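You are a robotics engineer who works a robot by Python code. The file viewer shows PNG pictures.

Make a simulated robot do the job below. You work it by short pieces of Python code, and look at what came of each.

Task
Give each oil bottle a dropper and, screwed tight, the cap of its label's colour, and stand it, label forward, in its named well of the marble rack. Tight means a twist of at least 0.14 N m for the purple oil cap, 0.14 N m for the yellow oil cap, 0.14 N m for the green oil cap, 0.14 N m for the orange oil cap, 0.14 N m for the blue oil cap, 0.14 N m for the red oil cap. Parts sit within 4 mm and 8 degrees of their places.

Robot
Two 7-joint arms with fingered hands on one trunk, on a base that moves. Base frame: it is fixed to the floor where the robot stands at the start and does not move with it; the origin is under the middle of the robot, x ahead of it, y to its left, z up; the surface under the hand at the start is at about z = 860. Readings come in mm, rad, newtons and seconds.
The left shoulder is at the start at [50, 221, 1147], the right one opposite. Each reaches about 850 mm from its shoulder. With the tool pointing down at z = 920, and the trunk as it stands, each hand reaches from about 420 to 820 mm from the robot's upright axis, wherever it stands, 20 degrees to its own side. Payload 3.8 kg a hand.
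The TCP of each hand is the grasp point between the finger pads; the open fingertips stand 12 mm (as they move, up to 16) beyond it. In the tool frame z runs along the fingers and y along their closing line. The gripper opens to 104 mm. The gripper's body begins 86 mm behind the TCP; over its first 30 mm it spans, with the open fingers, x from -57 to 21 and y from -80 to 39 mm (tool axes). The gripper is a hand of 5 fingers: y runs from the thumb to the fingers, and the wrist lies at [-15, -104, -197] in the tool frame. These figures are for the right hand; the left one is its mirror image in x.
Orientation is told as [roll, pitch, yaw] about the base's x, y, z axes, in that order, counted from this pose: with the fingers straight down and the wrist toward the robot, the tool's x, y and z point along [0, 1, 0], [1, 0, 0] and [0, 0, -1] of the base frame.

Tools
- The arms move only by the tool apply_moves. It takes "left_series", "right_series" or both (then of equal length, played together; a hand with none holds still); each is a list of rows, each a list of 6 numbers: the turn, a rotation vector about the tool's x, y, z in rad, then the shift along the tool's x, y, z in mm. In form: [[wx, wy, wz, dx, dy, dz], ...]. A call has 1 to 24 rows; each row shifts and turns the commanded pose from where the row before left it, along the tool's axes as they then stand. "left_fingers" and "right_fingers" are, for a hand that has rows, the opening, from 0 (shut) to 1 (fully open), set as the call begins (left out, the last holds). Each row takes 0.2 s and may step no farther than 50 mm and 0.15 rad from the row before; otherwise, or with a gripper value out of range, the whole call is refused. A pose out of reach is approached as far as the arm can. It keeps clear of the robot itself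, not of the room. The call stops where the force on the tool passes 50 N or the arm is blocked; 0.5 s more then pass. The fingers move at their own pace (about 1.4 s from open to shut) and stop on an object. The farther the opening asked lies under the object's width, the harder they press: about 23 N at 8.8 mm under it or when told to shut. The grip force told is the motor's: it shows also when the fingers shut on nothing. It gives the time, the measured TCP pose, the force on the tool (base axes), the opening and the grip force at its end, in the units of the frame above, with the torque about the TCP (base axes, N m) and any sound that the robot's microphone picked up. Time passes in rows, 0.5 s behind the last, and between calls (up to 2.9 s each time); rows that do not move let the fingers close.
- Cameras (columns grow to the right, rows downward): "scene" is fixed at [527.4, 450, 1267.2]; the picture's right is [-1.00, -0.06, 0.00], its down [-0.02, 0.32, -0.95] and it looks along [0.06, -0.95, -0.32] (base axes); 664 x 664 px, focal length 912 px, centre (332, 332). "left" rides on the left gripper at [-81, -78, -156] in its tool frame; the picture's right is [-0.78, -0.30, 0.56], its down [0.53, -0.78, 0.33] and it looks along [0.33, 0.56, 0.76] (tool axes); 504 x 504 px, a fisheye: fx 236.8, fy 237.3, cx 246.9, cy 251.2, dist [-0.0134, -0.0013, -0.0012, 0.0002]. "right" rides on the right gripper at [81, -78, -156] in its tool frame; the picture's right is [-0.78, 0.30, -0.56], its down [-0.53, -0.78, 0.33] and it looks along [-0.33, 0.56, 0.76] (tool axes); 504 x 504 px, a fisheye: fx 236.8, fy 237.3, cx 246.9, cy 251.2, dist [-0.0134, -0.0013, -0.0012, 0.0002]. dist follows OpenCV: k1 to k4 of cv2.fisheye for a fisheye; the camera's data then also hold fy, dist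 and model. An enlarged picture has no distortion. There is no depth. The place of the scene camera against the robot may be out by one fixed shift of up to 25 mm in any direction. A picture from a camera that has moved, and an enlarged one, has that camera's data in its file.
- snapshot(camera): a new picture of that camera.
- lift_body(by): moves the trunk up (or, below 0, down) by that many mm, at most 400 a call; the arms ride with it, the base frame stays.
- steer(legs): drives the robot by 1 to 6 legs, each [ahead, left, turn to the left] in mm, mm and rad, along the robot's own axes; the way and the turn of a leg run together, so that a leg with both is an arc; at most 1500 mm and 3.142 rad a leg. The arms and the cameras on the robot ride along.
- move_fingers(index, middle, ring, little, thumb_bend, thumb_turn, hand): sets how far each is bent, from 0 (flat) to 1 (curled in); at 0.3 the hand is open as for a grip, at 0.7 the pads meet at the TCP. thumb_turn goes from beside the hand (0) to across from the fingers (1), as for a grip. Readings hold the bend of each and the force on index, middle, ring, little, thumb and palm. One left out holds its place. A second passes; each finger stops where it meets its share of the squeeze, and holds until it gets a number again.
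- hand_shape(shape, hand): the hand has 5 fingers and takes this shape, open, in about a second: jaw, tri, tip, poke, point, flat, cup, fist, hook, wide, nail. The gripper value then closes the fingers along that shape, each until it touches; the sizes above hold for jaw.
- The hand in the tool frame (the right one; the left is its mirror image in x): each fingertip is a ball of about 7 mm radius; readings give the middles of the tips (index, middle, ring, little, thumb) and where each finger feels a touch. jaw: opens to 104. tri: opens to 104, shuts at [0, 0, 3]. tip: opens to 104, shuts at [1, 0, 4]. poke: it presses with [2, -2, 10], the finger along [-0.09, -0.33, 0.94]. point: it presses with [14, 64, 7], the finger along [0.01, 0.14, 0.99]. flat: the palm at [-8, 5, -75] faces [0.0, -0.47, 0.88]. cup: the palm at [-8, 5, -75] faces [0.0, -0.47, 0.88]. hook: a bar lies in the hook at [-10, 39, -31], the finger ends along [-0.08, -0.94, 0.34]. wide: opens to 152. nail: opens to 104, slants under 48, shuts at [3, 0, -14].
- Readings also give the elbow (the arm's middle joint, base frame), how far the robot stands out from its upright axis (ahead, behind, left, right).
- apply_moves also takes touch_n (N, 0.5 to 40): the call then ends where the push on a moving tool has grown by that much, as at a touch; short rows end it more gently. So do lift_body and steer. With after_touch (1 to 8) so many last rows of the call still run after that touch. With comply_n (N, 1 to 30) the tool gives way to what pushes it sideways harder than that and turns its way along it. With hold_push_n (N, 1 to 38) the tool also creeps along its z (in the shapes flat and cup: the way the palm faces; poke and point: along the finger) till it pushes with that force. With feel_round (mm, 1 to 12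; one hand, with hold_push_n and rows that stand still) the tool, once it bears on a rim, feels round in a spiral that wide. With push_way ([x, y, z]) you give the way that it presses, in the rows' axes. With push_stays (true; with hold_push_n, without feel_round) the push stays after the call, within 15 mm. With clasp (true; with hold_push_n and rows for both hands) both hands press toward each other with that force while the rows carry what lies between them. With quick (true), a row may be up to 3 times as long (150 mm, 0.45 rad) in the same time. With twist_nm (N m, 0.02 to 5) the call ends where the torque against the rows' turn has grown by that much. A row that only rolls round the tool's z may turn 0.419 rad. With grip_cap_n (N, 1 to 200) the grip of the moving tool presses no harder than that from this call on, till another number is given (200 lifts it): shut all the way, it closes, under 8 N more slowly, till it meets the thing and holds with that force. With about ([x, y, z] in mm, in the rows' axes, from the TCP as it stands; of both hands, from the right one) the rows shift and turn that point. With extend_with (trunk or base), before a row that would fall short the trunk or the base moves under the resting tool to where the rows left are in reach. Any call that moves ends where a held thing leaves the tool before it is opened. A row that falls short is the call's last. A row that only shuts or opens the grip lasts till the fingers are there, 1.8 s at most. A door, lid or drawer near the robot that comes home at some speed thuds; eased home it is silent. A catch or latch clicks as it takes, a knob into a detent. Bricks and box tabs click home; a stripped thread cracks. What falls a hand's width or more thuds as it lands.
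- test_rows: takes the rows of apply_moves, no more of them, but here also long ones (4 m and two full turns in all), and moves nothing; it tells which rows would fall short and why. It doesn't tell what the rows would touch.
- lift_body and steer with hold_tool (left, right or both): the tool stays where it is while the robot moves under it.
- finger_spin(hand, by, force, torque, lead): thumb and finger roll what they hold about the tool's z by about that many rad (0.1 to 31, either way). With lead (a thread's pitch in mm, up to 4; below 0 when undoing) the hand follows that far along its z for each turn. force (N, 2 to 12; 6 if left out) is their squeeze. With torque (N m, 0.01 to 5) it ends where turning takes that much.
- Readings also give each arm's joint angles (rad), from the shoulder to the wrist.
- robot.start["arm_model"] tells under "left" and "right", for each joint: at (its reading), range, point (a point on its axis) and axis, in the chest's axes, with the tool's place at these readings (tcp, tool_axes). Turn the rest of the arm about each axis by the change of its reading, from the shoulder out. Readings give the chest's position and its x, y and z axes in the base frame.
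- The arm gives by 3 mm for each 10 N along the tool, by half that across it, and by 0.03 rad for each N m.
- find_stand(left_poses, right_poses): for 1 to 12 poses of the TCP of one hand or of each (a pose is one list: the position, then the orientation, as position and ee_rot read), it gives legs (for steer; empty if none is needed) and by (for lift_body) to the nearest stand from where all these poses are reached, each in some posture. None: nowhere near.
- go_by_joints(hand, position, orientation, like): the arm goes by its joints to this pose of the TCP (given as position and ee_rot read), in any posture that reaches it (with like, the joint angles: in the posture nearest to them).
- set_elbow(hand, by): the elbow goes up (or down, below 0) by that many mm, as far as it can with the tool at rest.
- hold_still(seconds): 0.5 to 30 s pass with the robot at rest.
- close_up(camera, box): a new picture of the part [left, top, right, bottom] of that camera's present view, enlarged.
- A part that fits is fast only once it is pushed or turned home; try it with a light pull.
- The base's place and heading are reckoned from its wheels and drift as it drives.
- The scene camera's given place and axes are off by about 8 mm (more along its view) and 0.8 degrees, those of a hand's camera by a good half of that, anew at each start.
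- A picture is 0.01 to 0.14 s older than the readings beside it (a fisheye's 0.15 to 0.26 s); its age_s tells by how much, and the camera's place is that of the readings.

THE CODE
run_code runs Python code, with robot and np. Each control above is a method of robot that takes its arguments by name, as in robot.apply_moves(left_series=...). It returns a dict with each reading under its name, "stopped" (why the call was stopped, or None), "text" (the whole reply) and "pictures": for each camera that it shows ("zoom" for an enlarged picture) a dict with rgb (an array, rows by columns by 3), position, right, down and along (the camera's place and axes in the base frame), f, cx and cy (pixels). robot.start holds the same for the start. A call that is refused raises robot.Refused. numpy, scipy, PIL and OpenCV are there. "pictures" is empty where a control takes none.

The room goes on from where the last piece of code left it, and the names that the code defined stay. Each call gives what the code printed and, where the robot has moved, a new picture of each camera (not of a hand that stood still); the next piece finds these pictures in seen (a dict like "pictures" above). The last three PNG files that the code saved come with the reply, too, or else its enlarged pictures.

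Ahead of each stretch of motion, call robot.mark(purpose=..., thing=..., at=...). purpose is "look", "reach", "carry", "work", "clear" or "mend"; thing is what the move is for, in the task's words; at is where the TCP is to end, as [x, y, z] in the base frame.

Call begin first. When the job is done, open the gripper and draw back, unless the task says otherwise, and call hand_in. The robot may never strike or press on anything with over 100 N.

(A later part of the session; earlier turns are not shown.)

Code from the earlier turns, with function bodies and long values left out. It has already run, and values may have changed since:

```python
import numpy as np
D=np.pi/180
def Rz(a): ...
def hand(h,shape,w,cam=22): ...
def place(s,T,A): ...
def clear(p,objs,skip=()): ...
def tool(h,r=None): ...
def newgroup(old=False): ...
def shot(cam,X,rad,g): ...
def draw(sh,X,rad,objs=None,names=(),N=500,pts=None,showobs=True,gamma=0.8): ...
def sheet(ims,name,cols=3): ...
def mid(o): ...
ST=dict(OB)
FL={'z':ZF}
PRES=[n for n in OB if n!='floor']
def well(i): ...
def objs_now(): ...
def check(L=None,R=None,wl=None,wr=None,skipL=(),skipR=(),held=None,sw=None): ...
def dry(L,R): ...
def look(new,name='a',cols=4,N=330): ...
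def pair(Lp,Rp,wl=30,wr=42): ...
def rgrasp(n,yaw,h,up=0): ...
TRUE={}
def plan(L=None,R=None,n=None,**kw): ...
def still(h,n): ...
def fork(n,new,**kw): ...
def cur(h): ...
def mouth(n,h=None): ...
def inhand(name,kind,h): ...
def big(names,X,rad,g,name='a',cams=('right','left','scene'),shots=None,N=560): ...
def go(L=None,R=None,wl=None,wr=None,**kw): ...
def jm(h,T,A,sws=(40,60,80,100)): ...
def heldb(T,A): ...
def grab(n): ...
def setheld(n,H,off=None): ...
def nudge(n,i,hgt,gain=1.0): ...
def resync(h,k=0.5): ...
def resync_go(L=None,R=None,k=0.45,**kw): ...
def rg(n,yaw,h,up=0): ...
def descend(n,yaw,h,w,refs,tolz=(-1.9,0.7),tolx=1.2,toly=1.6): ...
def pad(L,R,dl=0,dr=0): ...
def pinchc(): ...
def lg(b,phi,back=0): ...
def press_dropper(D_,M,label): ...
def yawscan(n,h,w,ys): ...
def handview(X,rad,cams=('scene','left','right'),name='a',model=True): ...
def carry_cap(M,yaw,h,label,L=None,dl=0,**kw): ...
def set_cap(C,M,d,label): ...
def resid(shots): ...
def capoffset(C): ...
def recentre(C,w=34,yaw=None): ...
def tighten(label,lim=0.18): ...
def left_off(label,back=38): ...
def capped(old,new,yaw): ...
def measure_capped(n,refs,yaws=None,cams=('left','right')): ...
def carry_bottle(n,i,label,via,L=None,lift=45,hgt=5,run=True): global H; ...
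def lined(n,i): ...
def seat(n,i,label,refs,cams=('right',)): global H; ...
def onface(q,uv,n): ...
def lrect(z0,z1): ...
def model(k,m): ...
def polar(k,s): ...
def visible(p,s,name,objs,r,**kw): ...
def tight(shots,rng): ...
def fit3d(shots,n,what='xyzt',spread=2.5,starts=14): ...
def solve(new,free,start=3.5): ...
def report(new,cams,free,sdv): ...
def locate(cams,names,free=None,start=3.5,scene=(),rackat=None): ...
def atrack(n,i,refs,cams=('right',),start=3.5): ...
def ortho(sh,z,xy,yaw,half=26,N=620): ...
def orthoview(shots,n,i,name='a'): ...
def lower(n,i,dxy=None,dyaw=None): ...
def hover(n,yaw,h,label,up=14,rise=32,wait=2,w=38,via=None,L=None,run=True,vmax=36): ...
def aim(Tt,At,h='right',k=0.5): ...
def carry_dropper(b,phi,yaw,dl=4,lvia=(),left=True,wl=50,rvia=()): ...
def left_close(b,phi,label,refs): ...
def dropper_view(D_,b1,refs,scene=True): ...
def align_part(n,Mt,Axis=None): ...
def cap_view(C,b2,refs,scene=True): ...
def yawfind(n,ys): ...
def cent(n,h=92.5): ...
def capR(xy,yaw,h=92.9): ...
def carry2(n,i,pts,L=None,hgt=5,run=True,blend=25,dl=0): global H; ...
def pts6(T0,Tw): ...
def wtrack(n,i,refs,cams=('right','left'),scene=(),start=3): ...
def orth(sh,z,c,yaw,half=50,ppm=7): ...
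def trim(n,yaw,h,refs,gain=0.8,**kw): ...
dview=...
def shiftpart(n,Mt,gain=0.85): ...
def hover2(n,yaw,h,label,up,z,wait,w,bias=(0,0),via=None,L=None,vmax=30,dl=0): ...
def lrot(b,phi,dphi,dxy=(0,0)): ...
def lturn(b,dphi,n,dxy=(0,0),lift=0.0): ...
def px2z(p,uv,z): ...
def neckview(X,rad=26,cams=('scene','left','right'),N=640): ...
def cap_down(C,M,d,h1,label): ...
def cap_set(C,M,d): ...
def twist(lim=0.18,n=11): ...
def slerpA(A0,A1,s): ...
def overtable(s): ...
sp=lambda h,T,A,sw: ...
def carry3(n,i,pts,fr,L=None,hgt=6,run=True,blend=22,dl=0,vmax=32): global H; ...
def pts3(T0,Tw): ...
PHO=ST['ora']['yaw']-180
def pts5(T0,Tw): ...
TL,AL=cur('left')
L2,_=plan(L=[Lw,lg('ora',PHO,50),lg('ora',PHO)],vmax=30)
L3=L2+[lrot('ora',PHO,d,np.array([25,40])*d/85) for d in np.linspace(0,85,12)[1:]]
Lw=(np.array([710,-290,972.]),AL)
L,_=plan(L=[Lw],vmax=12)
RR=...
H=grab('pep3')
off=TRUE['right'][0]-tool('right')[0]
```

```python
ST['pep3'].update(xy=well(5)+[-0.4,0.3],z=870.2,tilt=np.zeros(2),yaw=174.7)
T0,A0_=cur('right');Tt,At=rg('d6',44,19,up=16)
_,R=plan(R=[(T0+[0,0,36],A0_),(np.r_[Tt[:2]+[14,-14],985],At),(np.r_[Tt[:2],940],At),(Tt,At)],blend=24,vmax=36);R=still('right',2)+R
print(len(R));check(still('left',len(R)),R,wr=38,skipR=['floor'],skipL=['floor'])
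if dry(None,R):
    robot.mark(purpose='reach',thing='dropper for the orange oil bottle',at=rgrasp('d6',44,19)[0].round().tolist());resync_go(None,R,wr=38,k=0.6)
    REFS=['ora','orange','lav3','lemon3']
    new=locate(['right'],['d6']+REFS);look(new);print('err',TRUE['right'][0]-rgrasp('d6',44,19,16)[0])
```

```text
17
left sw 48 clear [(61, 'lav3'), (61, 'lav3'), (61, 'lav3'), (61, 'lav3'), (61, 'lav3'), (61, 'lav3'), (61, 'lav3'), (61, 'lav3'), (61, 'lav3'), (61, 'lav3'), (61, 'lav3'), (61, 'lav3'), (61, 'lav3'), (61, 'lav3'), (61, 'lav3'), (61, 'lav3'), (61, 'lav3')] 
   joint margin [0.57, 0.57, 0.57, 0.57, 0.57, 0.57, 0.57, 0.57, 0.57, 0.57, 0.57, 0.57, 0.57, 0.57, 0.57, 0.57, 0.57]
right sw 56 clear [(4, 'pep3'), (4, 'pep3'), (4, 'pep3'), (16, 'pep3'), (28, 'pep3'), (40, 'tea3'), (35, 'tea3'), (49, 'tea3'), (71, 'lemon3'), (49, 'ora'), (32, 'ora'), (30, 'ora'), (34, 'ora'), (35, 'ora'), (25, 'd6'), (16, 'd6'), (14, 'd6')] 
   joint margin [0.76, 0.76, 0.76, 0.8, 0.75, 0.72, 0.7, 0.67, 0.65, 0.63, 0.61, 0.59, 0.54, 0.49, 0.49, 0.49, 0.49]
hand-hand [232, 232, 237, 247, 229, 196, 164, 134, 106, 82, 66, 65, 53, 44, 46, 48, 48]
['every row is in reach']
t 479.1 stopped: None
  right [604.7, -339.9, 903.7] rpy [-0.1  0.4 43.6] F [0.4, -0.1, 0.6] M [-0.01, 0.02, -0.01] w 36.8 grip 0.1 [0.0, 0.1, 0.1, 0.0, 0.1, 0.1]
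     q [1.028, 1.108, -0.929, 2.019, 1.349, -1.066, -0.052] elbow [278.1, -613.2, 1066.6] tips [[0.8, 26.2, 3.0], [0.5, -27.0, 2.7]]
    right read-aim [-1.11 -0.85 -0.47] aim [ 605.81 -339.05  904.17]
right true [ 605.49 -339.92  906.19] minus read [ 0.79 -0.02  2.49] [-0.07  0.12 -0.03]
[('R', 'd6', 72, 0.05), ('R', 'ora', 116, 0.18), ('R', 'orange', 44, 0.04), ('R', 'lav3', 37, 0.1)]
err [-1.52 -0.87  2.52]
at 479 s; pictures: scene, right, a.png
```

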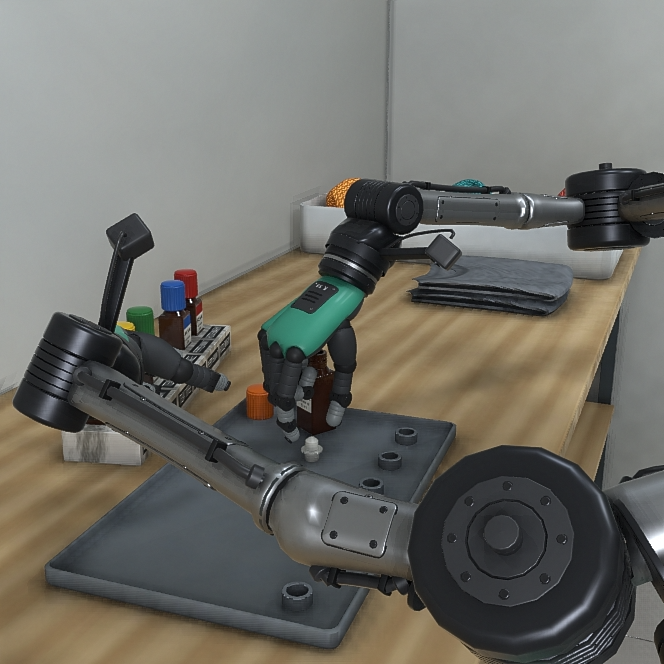

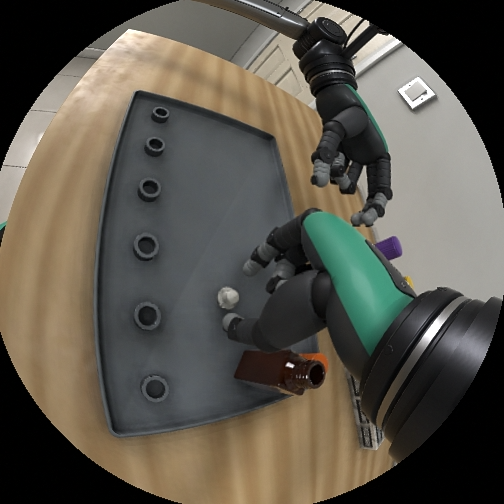

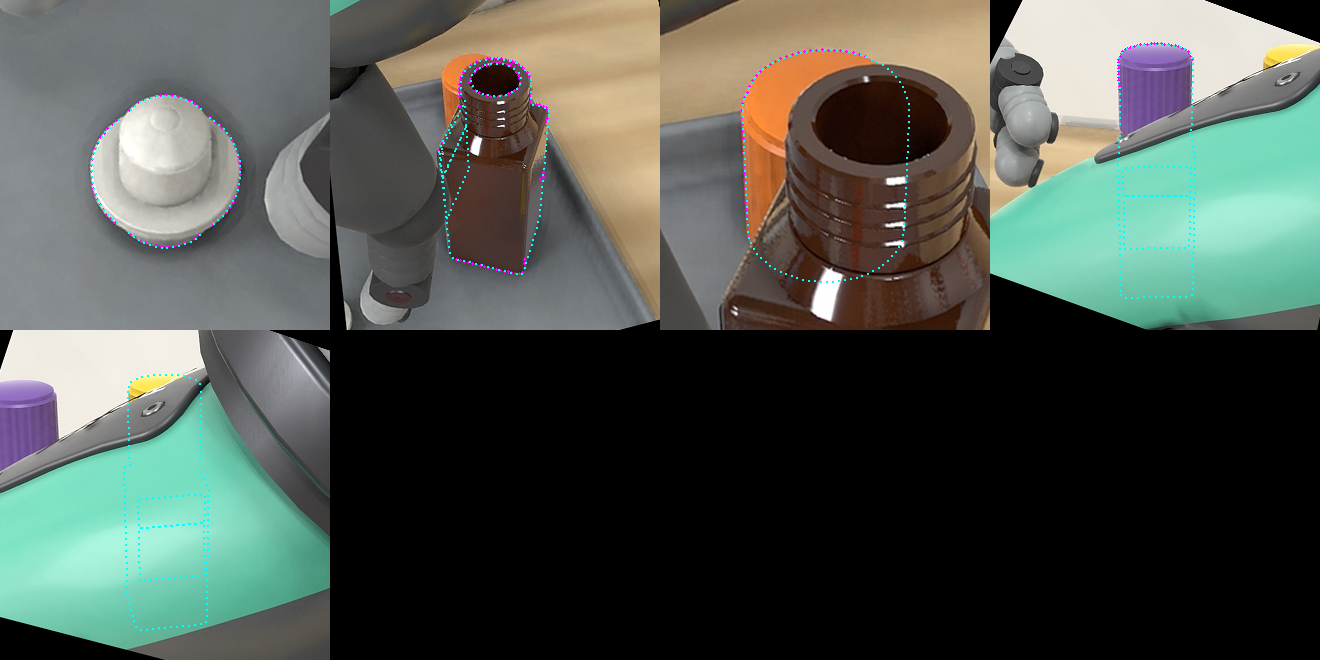

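```python
REFS=['ora','orange','lav3']
ok=descend('d6',44,19.3,24,REFS,tolz=(-2.0,0.6));print(ok)
if ok: r=go(None,still('right',3),wr=0,grip_cap_n=10)
g=newgroup();X=np.r_[ST['d6']['xy'],885.];sheet([draw(shot(c,X,34,g),X,34,N=620) for c in('scene','left','right')],'a',3)
```

```text
t 480.7 stopped: None
  right [605.6, -339.9, 887.2] rpy [ 0.3  0.  44.1] F [-0.4, 0.2, -0.2] M [-0.04, -0.01, -0.04] w 24.8 grip 0.0 [0.0, 0.0, 0.0, 0.0, 0.1, 0.0]
     q [0.995, 1.103, -0.939, 2.0, 1.34, -1.026, -0.08] elbow [274.7, -613.2, 1062.7] tips [[0.0, 19.2, 3.4], [0.5, -20.5, 2.6]]
    right read-aim [-0.64 -1.03  0.13] aim [ 606.24 -338.87  887.07]
right true [ 606.91 -339.54  886.54] minus read [ 1.31  0.36 -0.66] [0.02 0.14 0.06]
[('R', 'd6', 73, 0.04), ('R', 'ora', 121, 0.21), ('R', 'orange', 29, 0.04), ('R', 'lav3', 56, 0.05)]
error base [-0.1  -0.49 -1.43] tool [-0.29 -0.42  1.43]
True
t 482.6 stopped: None
  right [605.6, -340.1, 887.2] rpy [ 0.3  0.  44.1] F [0.4, -0.3, -0.6] M [-0.01, 0.02, 0.01] w 9.3 grip 10.2 [9.5, 0.0, 0.0, 0.0, 9.4, 0.0]
     q [0.995, 1.103, -0.939, 2.0, 1.34, -1.026, -0.08] elbow [274.7, -613.2, 1062.7] tips [[0.4, 10.2, 3.8], [-0.3, -10.6, 3.7]]
  > left_mean force: [0.36, -0.02, 0.09]
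  > right_mean force: [0.27, -0.02, -0.03]
  > right_touch: [[0.3, 7.0, 3.5], -, -, -, [0.4, -4.4, 2.7]]
    right read-aim [-0.45 -0.92  0.09] aim [ 606.05 -339.18  887.11]
at 483 s; pictures: scene, right, a.png
```

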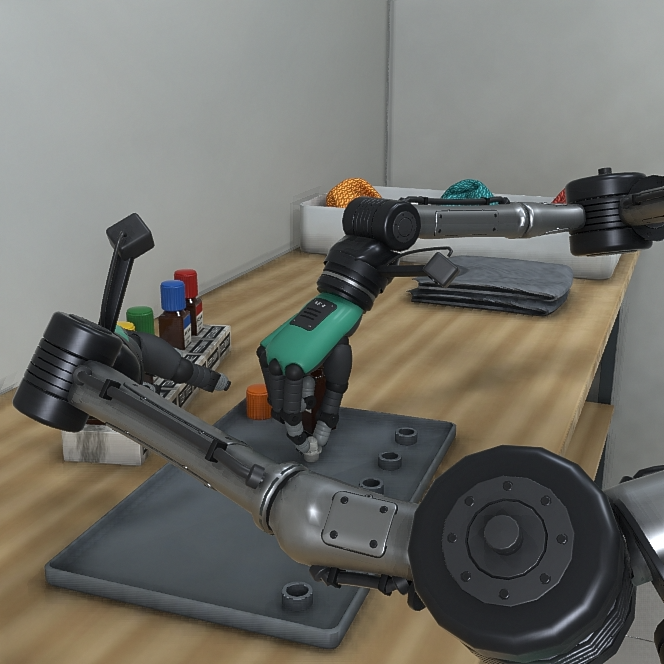

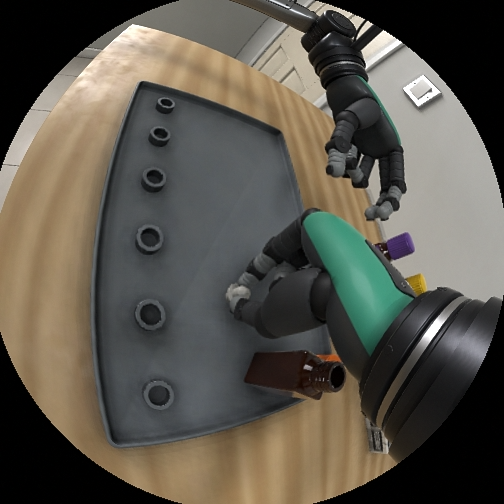

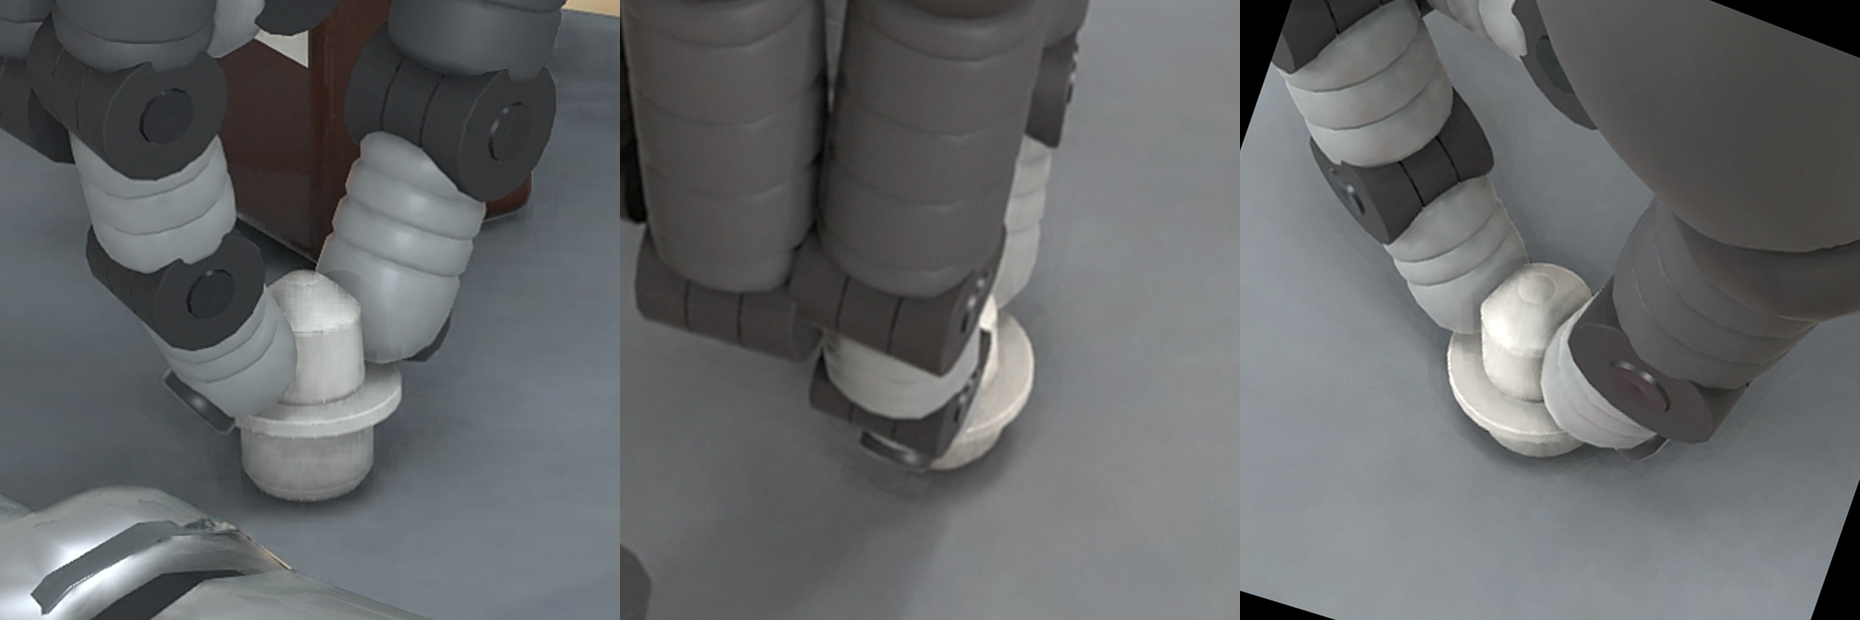

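```python
PRES.remove('d6');L,R,ok=carry_dropper('ora',PHO,25,dl=3)
```

```text
12
left sw 48 clear [(62, 'lav3'), (62, 'lav3'), (62, 'lav3'), (59, 'lav3'), (55, 'lav3'), (56, 'lav3'), (50, 'lav3'), (35, 'ora'), (13, 'ora'), (9, 'ora'), (9, 'ora'), (9, 'ora')] 
   joint margin [0.57, 0.57, 0.57, 0.56, 0.52, 0.47, 0.4, 0.34, 0.32, 0.31, 0.31, 0.31]
right sw 74 clear [(20, 'ora'), (27, 'ora'), (41, 'ora'), (53, 'ora'), (45, 'ora'), (24, 'ora'), (18, 'ora'), (12, 'ora'), (9, 'ora'), (9, 'ora'), (9, 'ora'), (9, 'ora')] 
   joint margin [0.5, 0.49, 0.49, 0.49, 0.48, 0.46, 0.46, 0.45, 0.45, 0.45, 0.45, 0.45]
hand-hand [51, 52, 53, 57, 65, 69, 58, 46, 39, 40, 42, 43]
['every row is in reach']
at 483 s; pictures: scene
```

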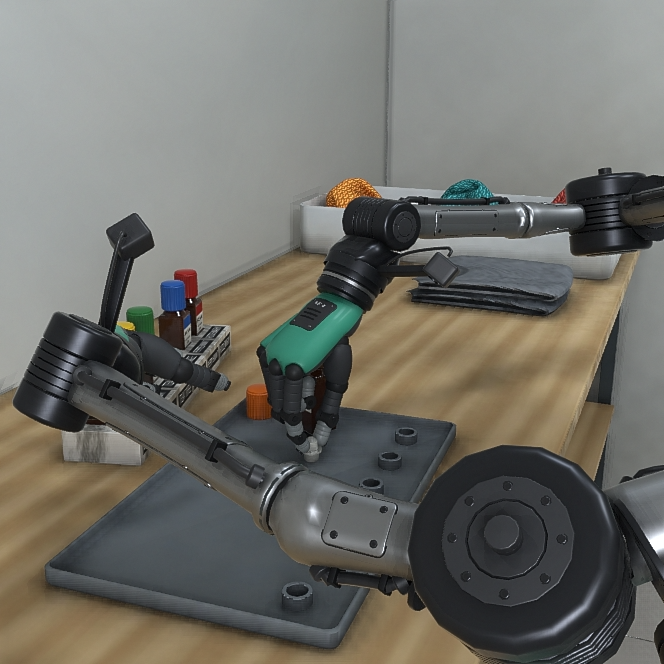

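```python
cl_=[clear(place(hand('left','tri',50),*p),objs_now(),['floor','ora']) for p in L];print([(round(c[0]),c[1]) for c in cl_])
if ok and min(c[0] for c in cl_)>8:
    robot.mark(purpose='carry',thing='dropper to the orange oil bottle',at=R[-1][0].round().tolist())
    resync_go(L,R,wl=50);inhand('D6','d',18.2);REFS=['orange','tea3','lemon3','pep3','rack']
    okl=left_close('ora',PHO,'orange',['orange','tea3','lemon3','pep3']);print(okl)
    REFS=['orange','tea3','lemon3','pep3']
    fork('ora','ora1',tilt=np.zeros(2));M=dview('D6','ora1',REFS)
```

```text
[(62, 'lav3'), (62, 'lav3'), (62, 'lav3'), (59, 'lav3'), (55, 'lav3'), (56, 'lav3'), (50, 'lav3'), (39, 'orange'), (22, 'orange'), (14, 'orange'), (11, 'orange'), (11, 'orange')]
t 485.5 stopped: None
  left [608.2, -413.3, 913.3] rpy [-63.1   0.  -50.9] F [0.9, -0.7, 0.7] M [0.0, -0.01, 0.01] w 49.9 grip 0.0 [0.0, 0.1, 0.0, 0.1, 0.1, 0.0]
     q [1.237, -0.038, -1.215, 0.864, 2.103, -0.88, -0.038] elbow [465.2, 27.6, 1021.9] tips [[-8.7, 32.2, 3.9], [9.4, 32.1, 4.0], [-0.1, -32.5, 3.5]]
  right [607.1, -414.3, 980.0] rpy [ 0.1 -0.2 24.9] F [0.9, 0.2, 0.0] M [0.0, 0.02, -0.01] w 9.3 grip 10.3 [9.5, 0.0, 0.0, 0.0, 9.5, 0.1]
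     q [1.122, 1.292, -0.833, 2.058, 1.393, -1.15, 0.195] elbow [241.4, -631.5, 1107.9] tips [[0.4, 10.2, 3.8], [-0.5, -10.3, 3.1]]
  > right_touch: [[1.6, 6.9, 4.3], -, -, -, [0.5, -5.4, 3.3]]
    left read-aim [-1.97 -0.73  0.87] aim [ 610.17 -412.57  912.43]
    right read-aim [0.13 0.06 0.66] aim [ 606.97 -414.36  979.34]
left true [ 609.7  -414.74  913.45] minus read [ 1.5  -1.44  0.15] [ 0.06 -0.09  0.18]
[('L', 'ora', 195, 0.19), ('L', 'tea3', 176, 0.35), ('L', 'lemon3', 103, 0.27), ('L', 'pep3', 170, 0.27)]
left error in tool [-1.82  0.77  1.33]
t 487.2 stopped: None
  left [608.4, -413.2, 913.2] rpy [-63.1   0.  -50.8] F [-0.4, 0.4, 0.6] M [-0.03, 0.01, 0.02] w 27.1 grip 17.3 [8.6, 8.3, 0.1, 0.0, 16.9, 0.1]
     q [1.237, -0.038, -1.215, 0.862, 2.101, -0.88, -0.038] elbow [465.2, 27.6, 1021.9] tips [[-8.9, 21.2, 3.8], [8.2, 20.6, 2.8], [-0.1, -21.2, 1.1]]
  > left_mean force: [0.03, 0.05, -0.12]
  > left_touch: [[-9.8, 15.7, 3.9], [7.5, 15.5, 3.3], -, -, [-0.1, -16.5, 1.7]]
  > right_mean force: [0.24, -0.06, 0.1]
  > right_touch: [[0.6, 7.3, 4.2], -, -, -, [0.2, -4.8, 3.2]]
    left read-aim [-0.88 -0.3   0.38] aim [ 609.28 -412.9   912.82]
True
left true [ 609.72 -414.7   913.36] minus read [ 1.32 -1.5   0.16] [ 0.05 -0.12  0.21]
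right true [ 607.93 -414.15  979.49] minus read [ 0.83  0.15 -0.81] [0.14 0.06 0.05]
[('L', 'D6', 66, 0.08), ('L', 'ora1', 168, 0.26), ('L', 'tea3', 176, 0.35), ('L', 'lemon3', 104, 0.27), ('L', 'pep3', 170, 0.24), ('R', 'D6', 36, 0.05), ('R', 'ora1', 72, 0.11), ('R', 'orange', 11, 0.05), ('S', 'D6', 56, 0.14), ('S', 'ora1', 219, 0.19)]
D6 [ 609.83 -414.64] z 957.51 yaw 0 tilt [-1.82  2.43]
ora1 [ 609.03 -414.53] z 865.07 yaw 39.2 tilt [0. 0.]
== stem-mouth [ 0.79 -0.12  7.26]
at 487 s; pictures: scene, right, left, a.png
```

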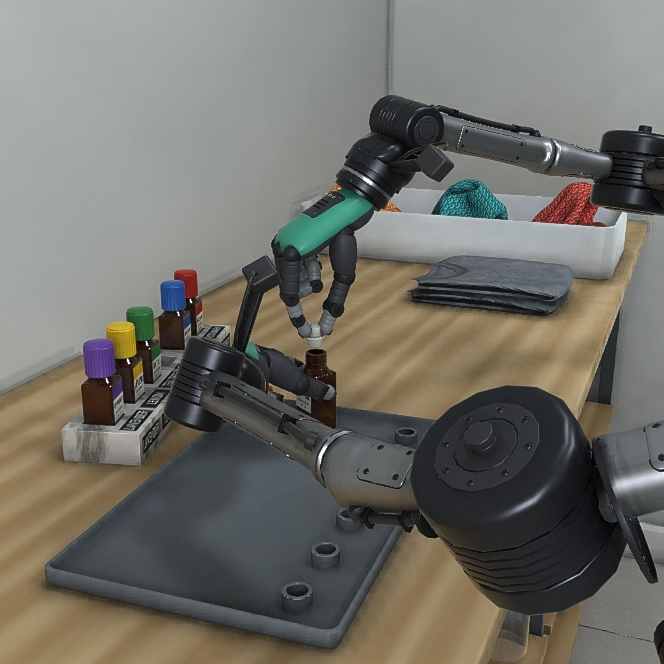

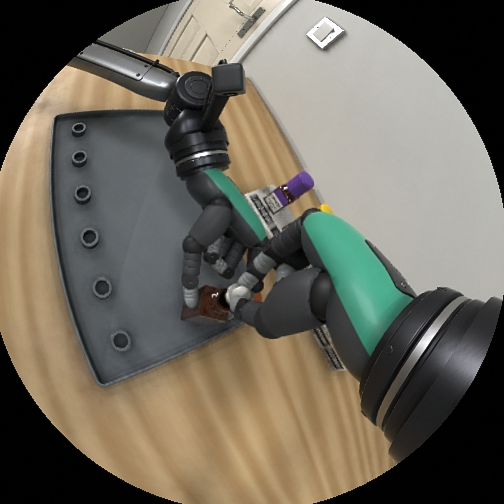

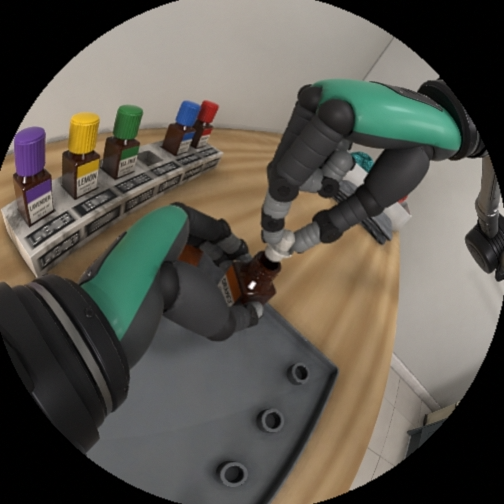

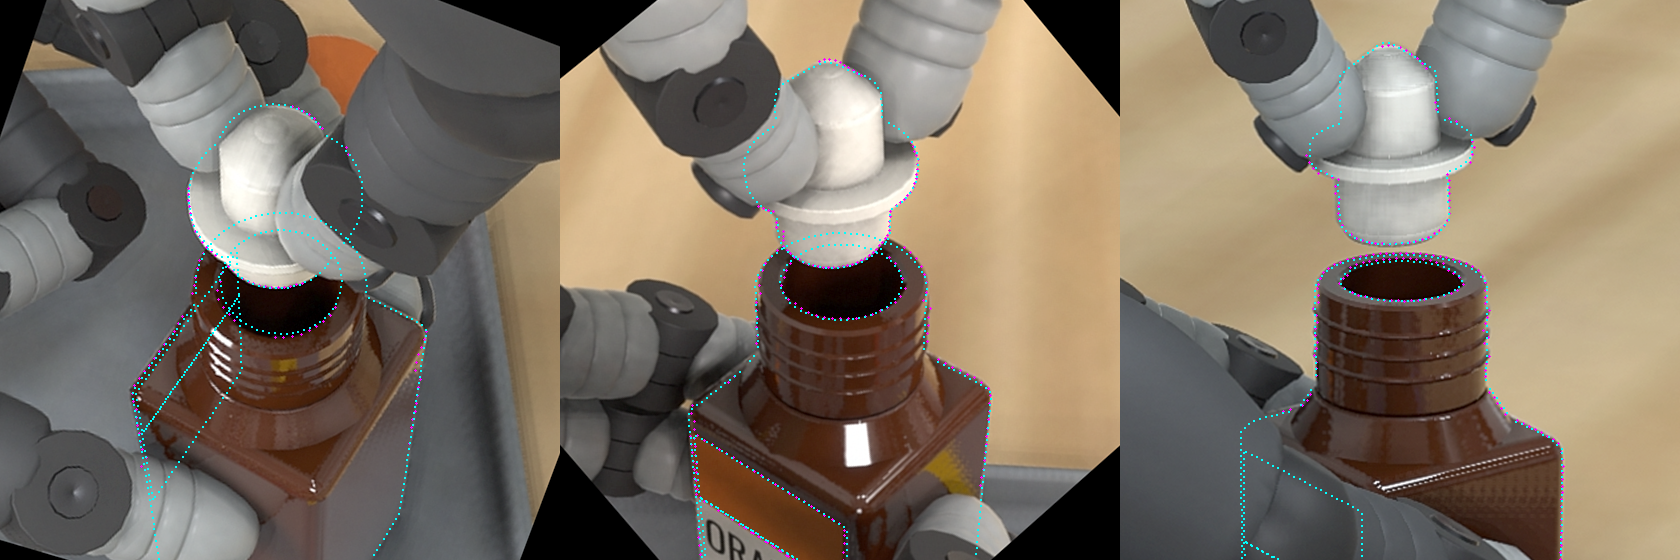

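```python
ok=press_dropper('D6',M,'orange');print(ok)
if ok:
    PRES.remove('D6');fork('ora1','ora2',k='B')
    new=locate(['left','right'],['ora2']+REFS,free={'ora2':'xyzt'},scene=['ora2']);big(['ora2'],mouth('ora2'),36,new[0]['g'],shots=new)
else: M=dview('D6','ora1',REFS)
```

```text
t 489.5 stopped: stopped in row 9 (right hand): the force on the tool changed by as much as was asked; the commanded pose now lies on the row's line, as far along as the tool got
  right [606.8, -414.9, 964.6] rpy [ 0.1 -0.2 24.9] F [1.3, -0.4, -0.4] M [0.0, -0.01, -0.02] w 8.2 grip 9.9 [9.1, 0.0, 0.1, 0.0, 8.7, 0.0]
     q [1.087, 1.304, -0.845, 2.068, 1.37, -1.11, 0.199] elbow [235.9, -636.2, 1104.8] tips [[0.4, 10.2, 3.8], [0.1, -10.8, 3.2]]
  > left_touch: [[-9.5, 16.5, 3.6], [8.1, 15.6, 2.9], -, -, [-0.6, -15.9, 1.7]]
  > right_touch: [[0.7, 7.3, 3.1], -, -, -, [-0.1, -5.3, 4.1]]
  > heard: snap
  > stopped in row 9 (right hand): the force on the tool changed by as much as was asked; the commanded pose now lies on the row's line, as far along as the tool got
    right read-aim [ 0.67 -0.6  -0.28] aim [ 606.13 -414.3   964.88]
stem in by 8.438236981545629
t 490.7 stopped: None
  right [608.0, -413.6, 965.4] rpy [ 0.1 -0.2 24.9] F [-0.2, -0.5, -3.0] M [-0.02, -0.01, -0.02] w 8.1 grip 10.2 [8.3, 0.0, 0.1, 0.0, 8.1, 0.0]
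     q [1.091, 1.302, -0.843, 2.068, 1.372, -1.114, 0.199] elbow [240.2, -635.1, 1105.0] tips [[0.4, 10.2, 3.8], [0.1, -10.8, 3.2]]
  > left_mean force: [-0.7, 0.22, 2.16]
  > left_touch: [[-9.7, 16.5, 4.1], [7.6, 15.2, 2.3], -, -, [0.1, -16.5, 1.4]]
  > right_mean force: [0.61, -0.7, -3.01]
  > right_touch: [[0.9, 7.1, 4.2], -, -, -, [0.0, -4.3, 2.8]]
    right read-aim [ 1.87  0.7  -2.28] aim [ 606.13 -414.3   967.68]
True
left true [ 610.17 -414.6   915.52] minus read [ 1.07 -1.5   0.62] [ 0.09 -0.02  0.21]
right true [ 608.37 -413.18  965.67] minus read [0.37 0.42 0.27] [ 0.03 -0.03 -0.01]
[('L', 'ora2', 112, 0.11), ('L', 'tea3', 175, 0.3), ('L', 'lemon3', 105, 0.23), ('L', 'pep3', 173, 0.26), ('R', 'ora2', 46, 0.07), ('S', 'ora2', 174, 0.18)]
ora2 [ 609.   -414.14] z 866.62 yaw 38.9 tilt [-0.18 -0.19]
at 491 s; pictures: scene, right, a.png
```

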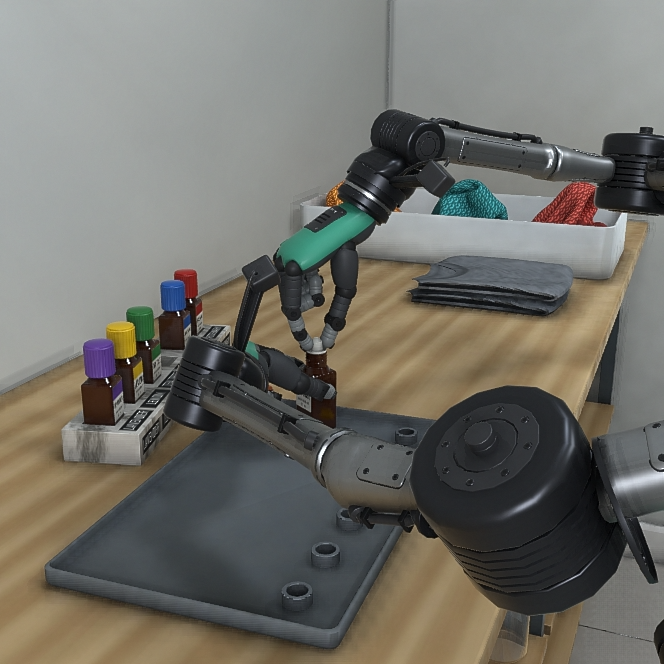

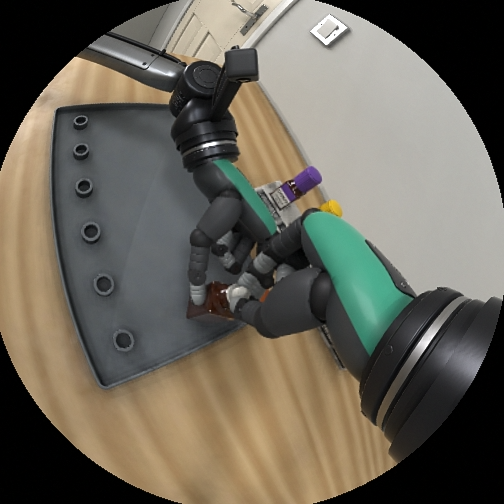

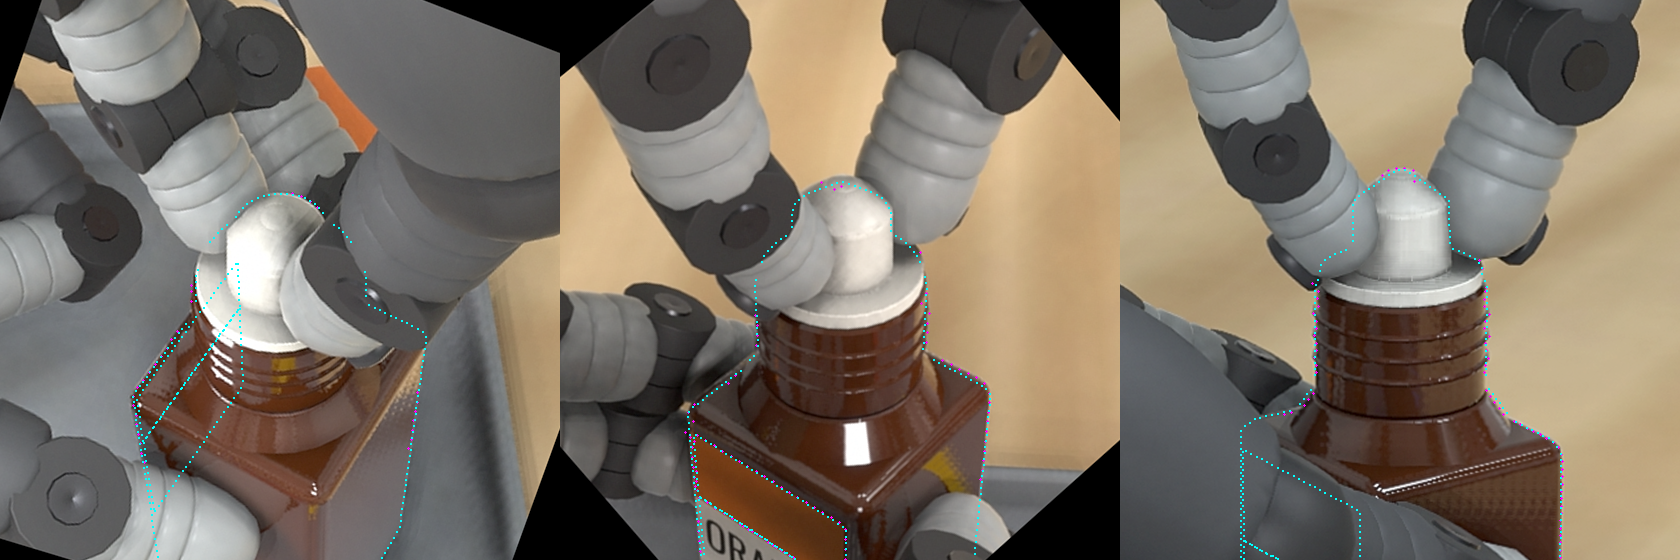

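```python
ST['ora2'].update(z=FL['z'],tilt=np.zeros(2))
DX=np.array([28.,50.]);TURN=84
def lturn2(b,dphi,n,dxy,lift):
    T,A=cur('left');c=np.r_[ST[b]['xy'],T[2]]-np.r_[(TRUE['left'][0]-tool('left')[0])[:2],0]-np.r_[(tool('left')[0]-T)[:2],0];out=[];cs=[]
    for s in np.linspace(0,1,n+1)[1:]:
        s2=0.6*s*s*(3-2*s)+0.4*s;Rr=Rz(dphi*s2*D);out.append((c+Rr@(T-c)+np.r_[dxy,0]*s2+[0,0,lift*np.sin(np.pi*s)**0.6],Rr@A));cs.append(s2)
    return out,cs
Lt,cs=lturn2('ora2',TURN,15,DX,3.0)
T0,A0_=cur('right');Tt,At=rg('orange',8,23.5,up=18)
_,R=plan(R=[(np.r_[T0[:2],994],A0_),(np.r_[Tt[:2],990],At),(Tt,At)],blend=22,vmax=15);R=still('right',2)+R
L,R=pad(Lt,R,dl=5);print(len(L),len(Lt))
cs=[0]*5+cs;cs+= [1]*(len(L)-len(cs))
O=objs_now();res=[]
for p,q,s in zip(L,R,cs):
    O2=dict(O);O2['ora2']=dict(ST['ora2'],xy=ST['ora2']['xy']+DX*s,yaw=ST['ora2']['yaw']+TURN*s)
    c=clear(place(hand('right','tip',39),*q),O2,['floor']);res.append((round(c[0]),c[1]))
print('right vs moving bottle',res)
check(L,R,wl=28,wr=39,skipR=['floor','ora2'],skipL=['floor','ora2'])
for sw in (15,32,50,76): print(sw,[round(float(overtable(sp('left',T,A,sw)).min())) for T,A in Lt[::2]])
print(dry(L,R))
```

```text
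20 15
right vs moving bottle [(11, 'ora2'), (11, 'ora2'), (11, 'ora2'), (15, 'ora2'), (22, 'ora2'), (22, 'ora2'), (26, 'ora2'), (34, 'ora2'), (41, 'ora2'), (43, 'ora2'), (40, 'ora2'), (37, 'ora2'), (24, 'orange'), (14, 'orange'), (10, 'orange'), (9, 'orange'), (9, 'orange'), (9, 'orange'), (9, 'orange'), (9, 'orange')]
left sw 62 clear [(16, 'orange'), (16, 'orange'), (16, 'orange'), (16, 'orange'), (16, 'orange'), (18, 'orange'), (20, 'orange'), (23, 'orange'), (26, 'orange'), (32, 'orange'), (37, 'orange'), (42, 'orange'), (46, 'orange'), (47, 'r4'), (46, 'r4'), (45, 'r4'), (43, 'r4'), (40, 'r4'), (37, 'r4'), (35, 'r4')] 
   joint margin [0.36, 0.36, 0.36, 0.36, 0.36, 0.4, 0.46, 0.52, 0.57, 0.62, 0.65, 0.67, 0.67, 0.66, 0.64, 0.58, 0.51, 0.45, 0.41, 0.38]
right sw 76 clear [(76, 'orange'), (76, 'orange'), (80, 'orange'), (88, 'orange'), (93, 'orange'), (90, 'orange'), (87, 'orange'), (85, 'orange'), (80, 'orange'), (67, 'orange'), (52, 'orange'), (38, 'orange'), (24, 'orange'), (14, 'orange'), (10, 'orange'), (9, 'orange'), (9, 'orange'), (9, 'orange'), (9, 'orange'), (9, 'orange')] 
   joint margin [0.44, 0.44, 0.44, 0.45, 0.48, 0.52, 0.56, 0.6, 0.64, 0.66, 0.65, 0.65, 0.66, 0.66, 0.66, 0.66, 0.66, 0.66, 0.66, 0.66]
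hand-hand [29, 29, 32, 37, 38, 31, 32, 40, 49, 45, 41, 40, 44, 50, 58, 55, 53, 50, 48, 46]
15 [59, 42, 37, 39, 46, 52, 56, 57]
32 [66, 49, 43, 44, 47, 52, 54, 55]
50 [78, 67, 58, 57, 58, 57, 55, 53]
76 [78, 79, 80, 80, 80, 79, 79, 77]
['every row is in reach']
True
at 491 s; pictures: scene
```

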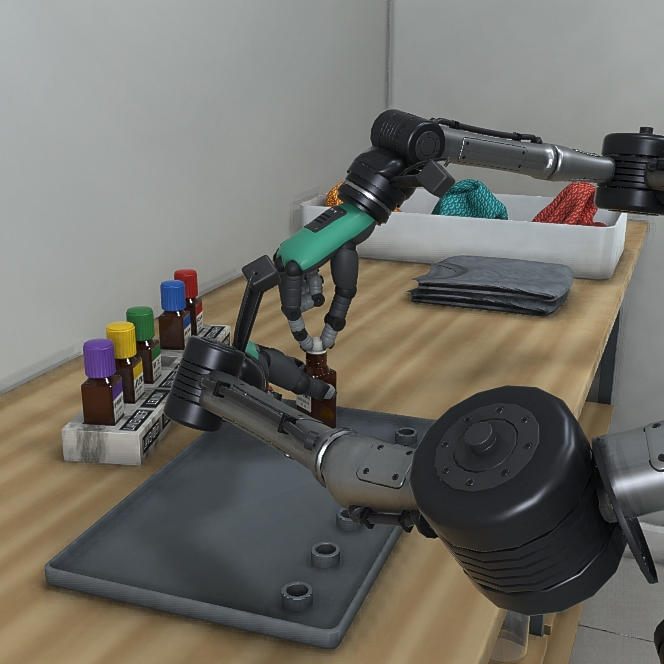

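```python
robot.mark(purpose='reach',thing='orange oil cap (the left hand turns the orange oil bottle for its label)',at=rgrasp('orange',8,23.5)[0].round().tolist())
r=resync_go(L,R,wr=39,k=0.55)
ST['ora2']['yaw']+=TURN;ST['ora2']['xy']=ST['ora2']['xy']+DX
RB=['lav3','lemon3','tea3','pep3']
new=locate(['left','right'],['orange','ora2']+RB,free={'ora2':'xyzt'},scene=['ora2'],start=4.5)
new=locate(['left','right'],['orange','ora2']+RB,free={'ora2':'xyzt'},scene=['ora2'],start=2.5)
print('err',TRUE['right'][0]-rgrasp('orange',8,23.5,18)[0]);big(['ora2','orange'],mid(ST['ora2']),62,new[0]['g'],shots=new)
```

```text
t 496.6 stopped: None
  left [637.0, -360.4, 914.5] rpy [-63.1   0.2  33.2] F [0.0, 0.1, 0.4] M [0.0, 0.01, -0.01] w 27.6 grip 17.3 [7.6, 6.8, 0.0, 0.0, 14.5, 0.0]
     q [0.675, -0.026, -1.126, 1.691, -0.517, -1.25, 2.307] elbow [362.2, 40.0, 902.6] tips [[-9.0, 19.7, 3.5], [8.2, 20.6, 2.8], [-0.1, -21.2, 1.1]]
  right [671.8, -447.8, 910.3] rpy [0.1 0.  8.3] F [-0.1, -0.4, -0.3] M [0.01, 0.01, 0.02] w 38.3 grip 0.1 [0.0, 0.1, 0.0, 0.0, 0.0, 0.0]
     q [1.056, 1.129, -0.904, 1.845, 1.08, -1.098, 0.428] elbow [274.5, -618.4, 1071.4] tips [[-0.5, 26.6, 3.6], [0.3, -26.2, 3.1]]
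  > left_touch: [[-8.7, 15.6, 4.4], [8.9, 15.9, 3.6], -, -, [-0.1, -15.9, 1.7]]
    left read-aim [0.3  0.91 1.68] aim [ 636.7  -361.31  912.82]
    right read-aim [ 0.65 -1.38 -0.37] aim [ 671.15 -446.42  910.67]
left true [ 638.4  -361.56  914.13] minus read [ 1.4  -1.16 -0.37] [ 0.2  -0.06 -0.34]
right true [ 672.81 -449.36  909.32] minus read [ 1.01 -1.56 -0.98] [-0.01  0.06  0.05]
[('L', 'orange', 108, 0.12), ('L', 'ora2', 140, 0.46), ('L', 'lav3', 260, 0.16), ('L', 'lemon3', 256, 0.32), ('L', 'tea3', 105, 0.12), ('R', 'orange', 133, 0.07), ('R', 'ora2', 47, 0.11), ('R', 'lav3', 222, 0.2), ('R', 'lemon3', 241, 0.35), ('R', 'tea3', 59, 0.12), ('S', 'ora2', 102, 0.13)]
ora2 [ 639.27 -362.86] z 865.35 yaw 122.4 tilt [ 0.7  -0.04]
left true [ 638.4  -361.56  914.15] minus read [ 1.4  -1.16 -0.35] [ 0.21 -0.05 -0.34]
right true [ 672.81 -449.36  909.33] minus read [ 1.01 -1.56 -0.97] [-0.01  0.07  0.05]
[('L', 'orange', 108, 0.11), ('L', 'ora2', 139, 0.41), ('L', 'lav3', 260, 0.16), ('L', 'lemon3', 256, 0.32), ('L', 'tea3', 105, 0.12), ('R', 'orange', 133, 0.06), ('R', 'ora2', 49, 0.11), ('R', 'lav3', 223, 0.2), ('R', 'lemon3', 241, 0.35), ('R', 'tea3', 59, 0.12), ('S', 'ora2', 101, 0.12)]
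ora2 [ 639.26 -362.82] z 865.34 yaw 122.4 tilt [ 0.73 -0.03]
err [ 0.46 -2.94 -0.84]
at 497 s; pictures: scene, right, left, a.png
```

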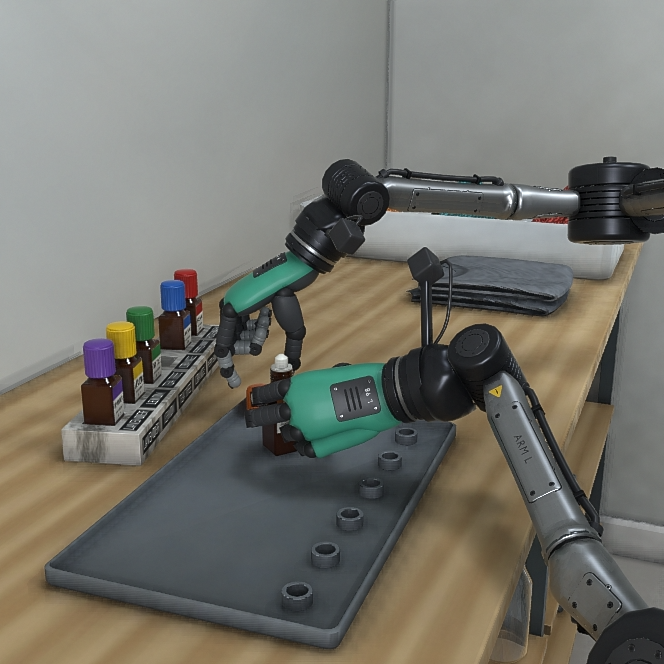

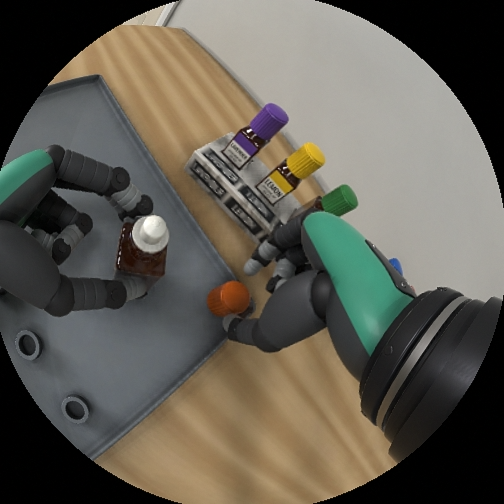

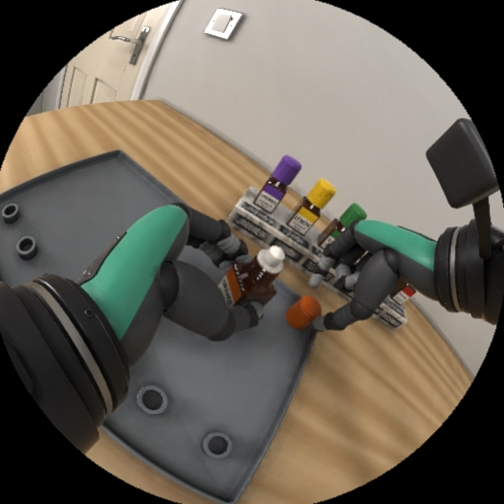

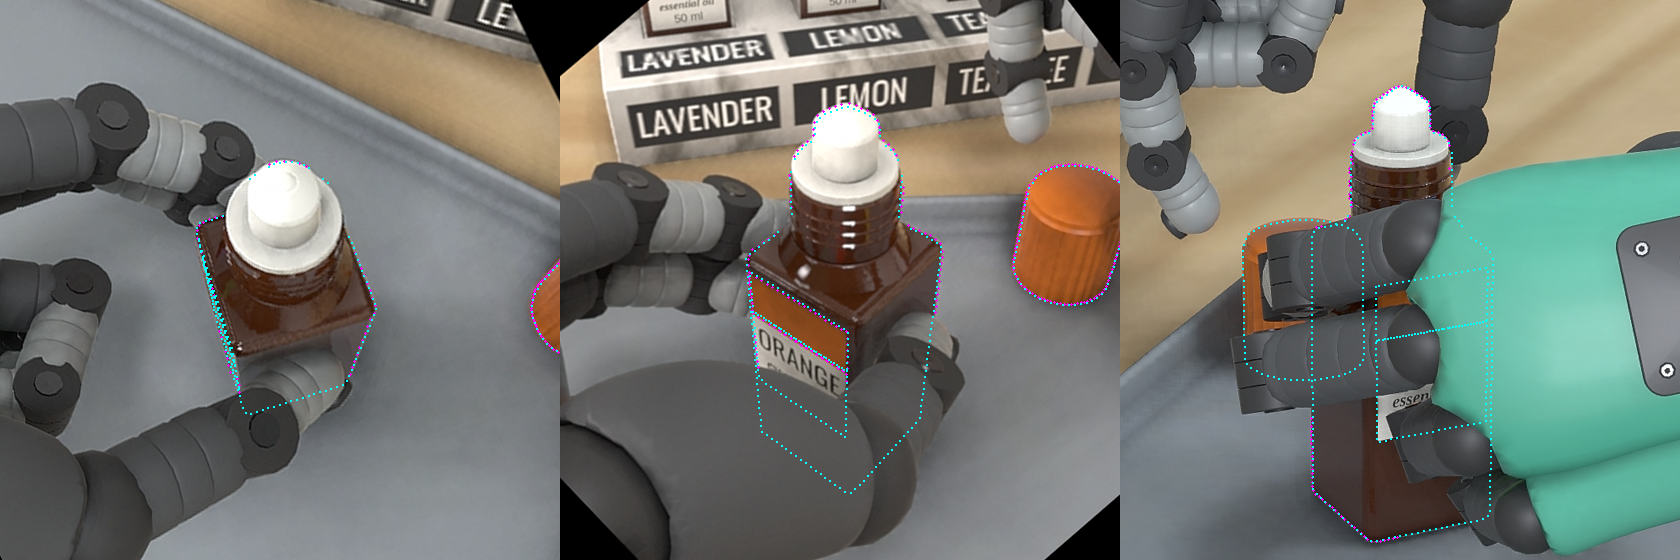

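```python
ok=descend('orange',8,23.5,39,RB,tolz=(-2.5,1.8),tolx=1.2,toly=2.2);print(ok)
if ok: r=go(None,still('right',4),wr=0,grip_cap_n=10)
g=newgroup();X=np.r_[ST['orange']['xy'],888.];sheet([draw(shot(c,X,42,g),X,42,N=620) for c in('left','right')],'a',2)
```

```text
t 498.1 stopped: None
  right [671.3, -444.1, 891.4] rpy [0.2 0.  7.8] F [-0.1, -0.5, 0.2] M [0.02, 0.01, 0.0] w 38.3 grip 0.1 [0.1, 0.0, 0.0, 0.0, 0.0, 0.1]
     q [1.026, 1.121, -0.918, 1.841, 1.042, -1.068, 0.45] elbow [274.0, -614.8, 1068.8] tips [[-0.5, 26.6, 3.6], [0.3, -26.2, 3.1]]
  > left_touch: [[-8.5, 16.5, 3.2], [8.9, 15.6, 3.5], -, -, [-0.4, -16.7, 2.2]]
    right read-aim [ 0.2   1.23 -1.59] aim [ 671.1  -445.33  892.99]
right true [ 671.89 -445.35  891.69] minus read [ 0.59 -1.25  0.29] [0.18 0.07 0.21]
[('R', 'orange', 141, 0.08), ('R', 'lav3', 213, 0.25), ('R', 'lemon3', 236, 0.45), ('R', 'tea3', 69, 0.07), ('R', 'pep3', 21, 0.13)]
error base [-0.46  1.07 -0.48] tool [ 1.12 -0.31  0.48]
True
t 500.2 stopped: None
  right [671.4, -444.1, 891.7] rpy [0.2 0.  7.8] F [-0.3, -0.5, -0.3] M [-0.04, 0.01, -0.01] w 25.2 grip 10.1 [9.2, 0.0, 0.0, 0.0, 9.1, 0.0]
     q [1.026, 1.121, -0.918, 1.841, 1.044, -1.068, 0.45] elbow [274.0, -614.8, 1068.8] tips [[1.3, 17.5, 4.5], [0.0, -19.2, 3.0]]
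  > left_mean force: [0.21, -0.06, 1.61]
  > left_touch: [[-9.3, 16.5, 3.8], [9.3, 15.4, 3.8], -, -, [-0.3, -16.9, 3.9]]
  > right_mean force: [-0.01, 0.08, 0.21]
  > right_touch: [[0.8, 14.6, 4.4], -, -, -, [0.6, -14.6, 2.9]]
    right read-aim [ 0.24  0.86 -0.81] aim [ 671.16 -444.96  892.51]
at 500 s; pictures: scene, right, a.png
```

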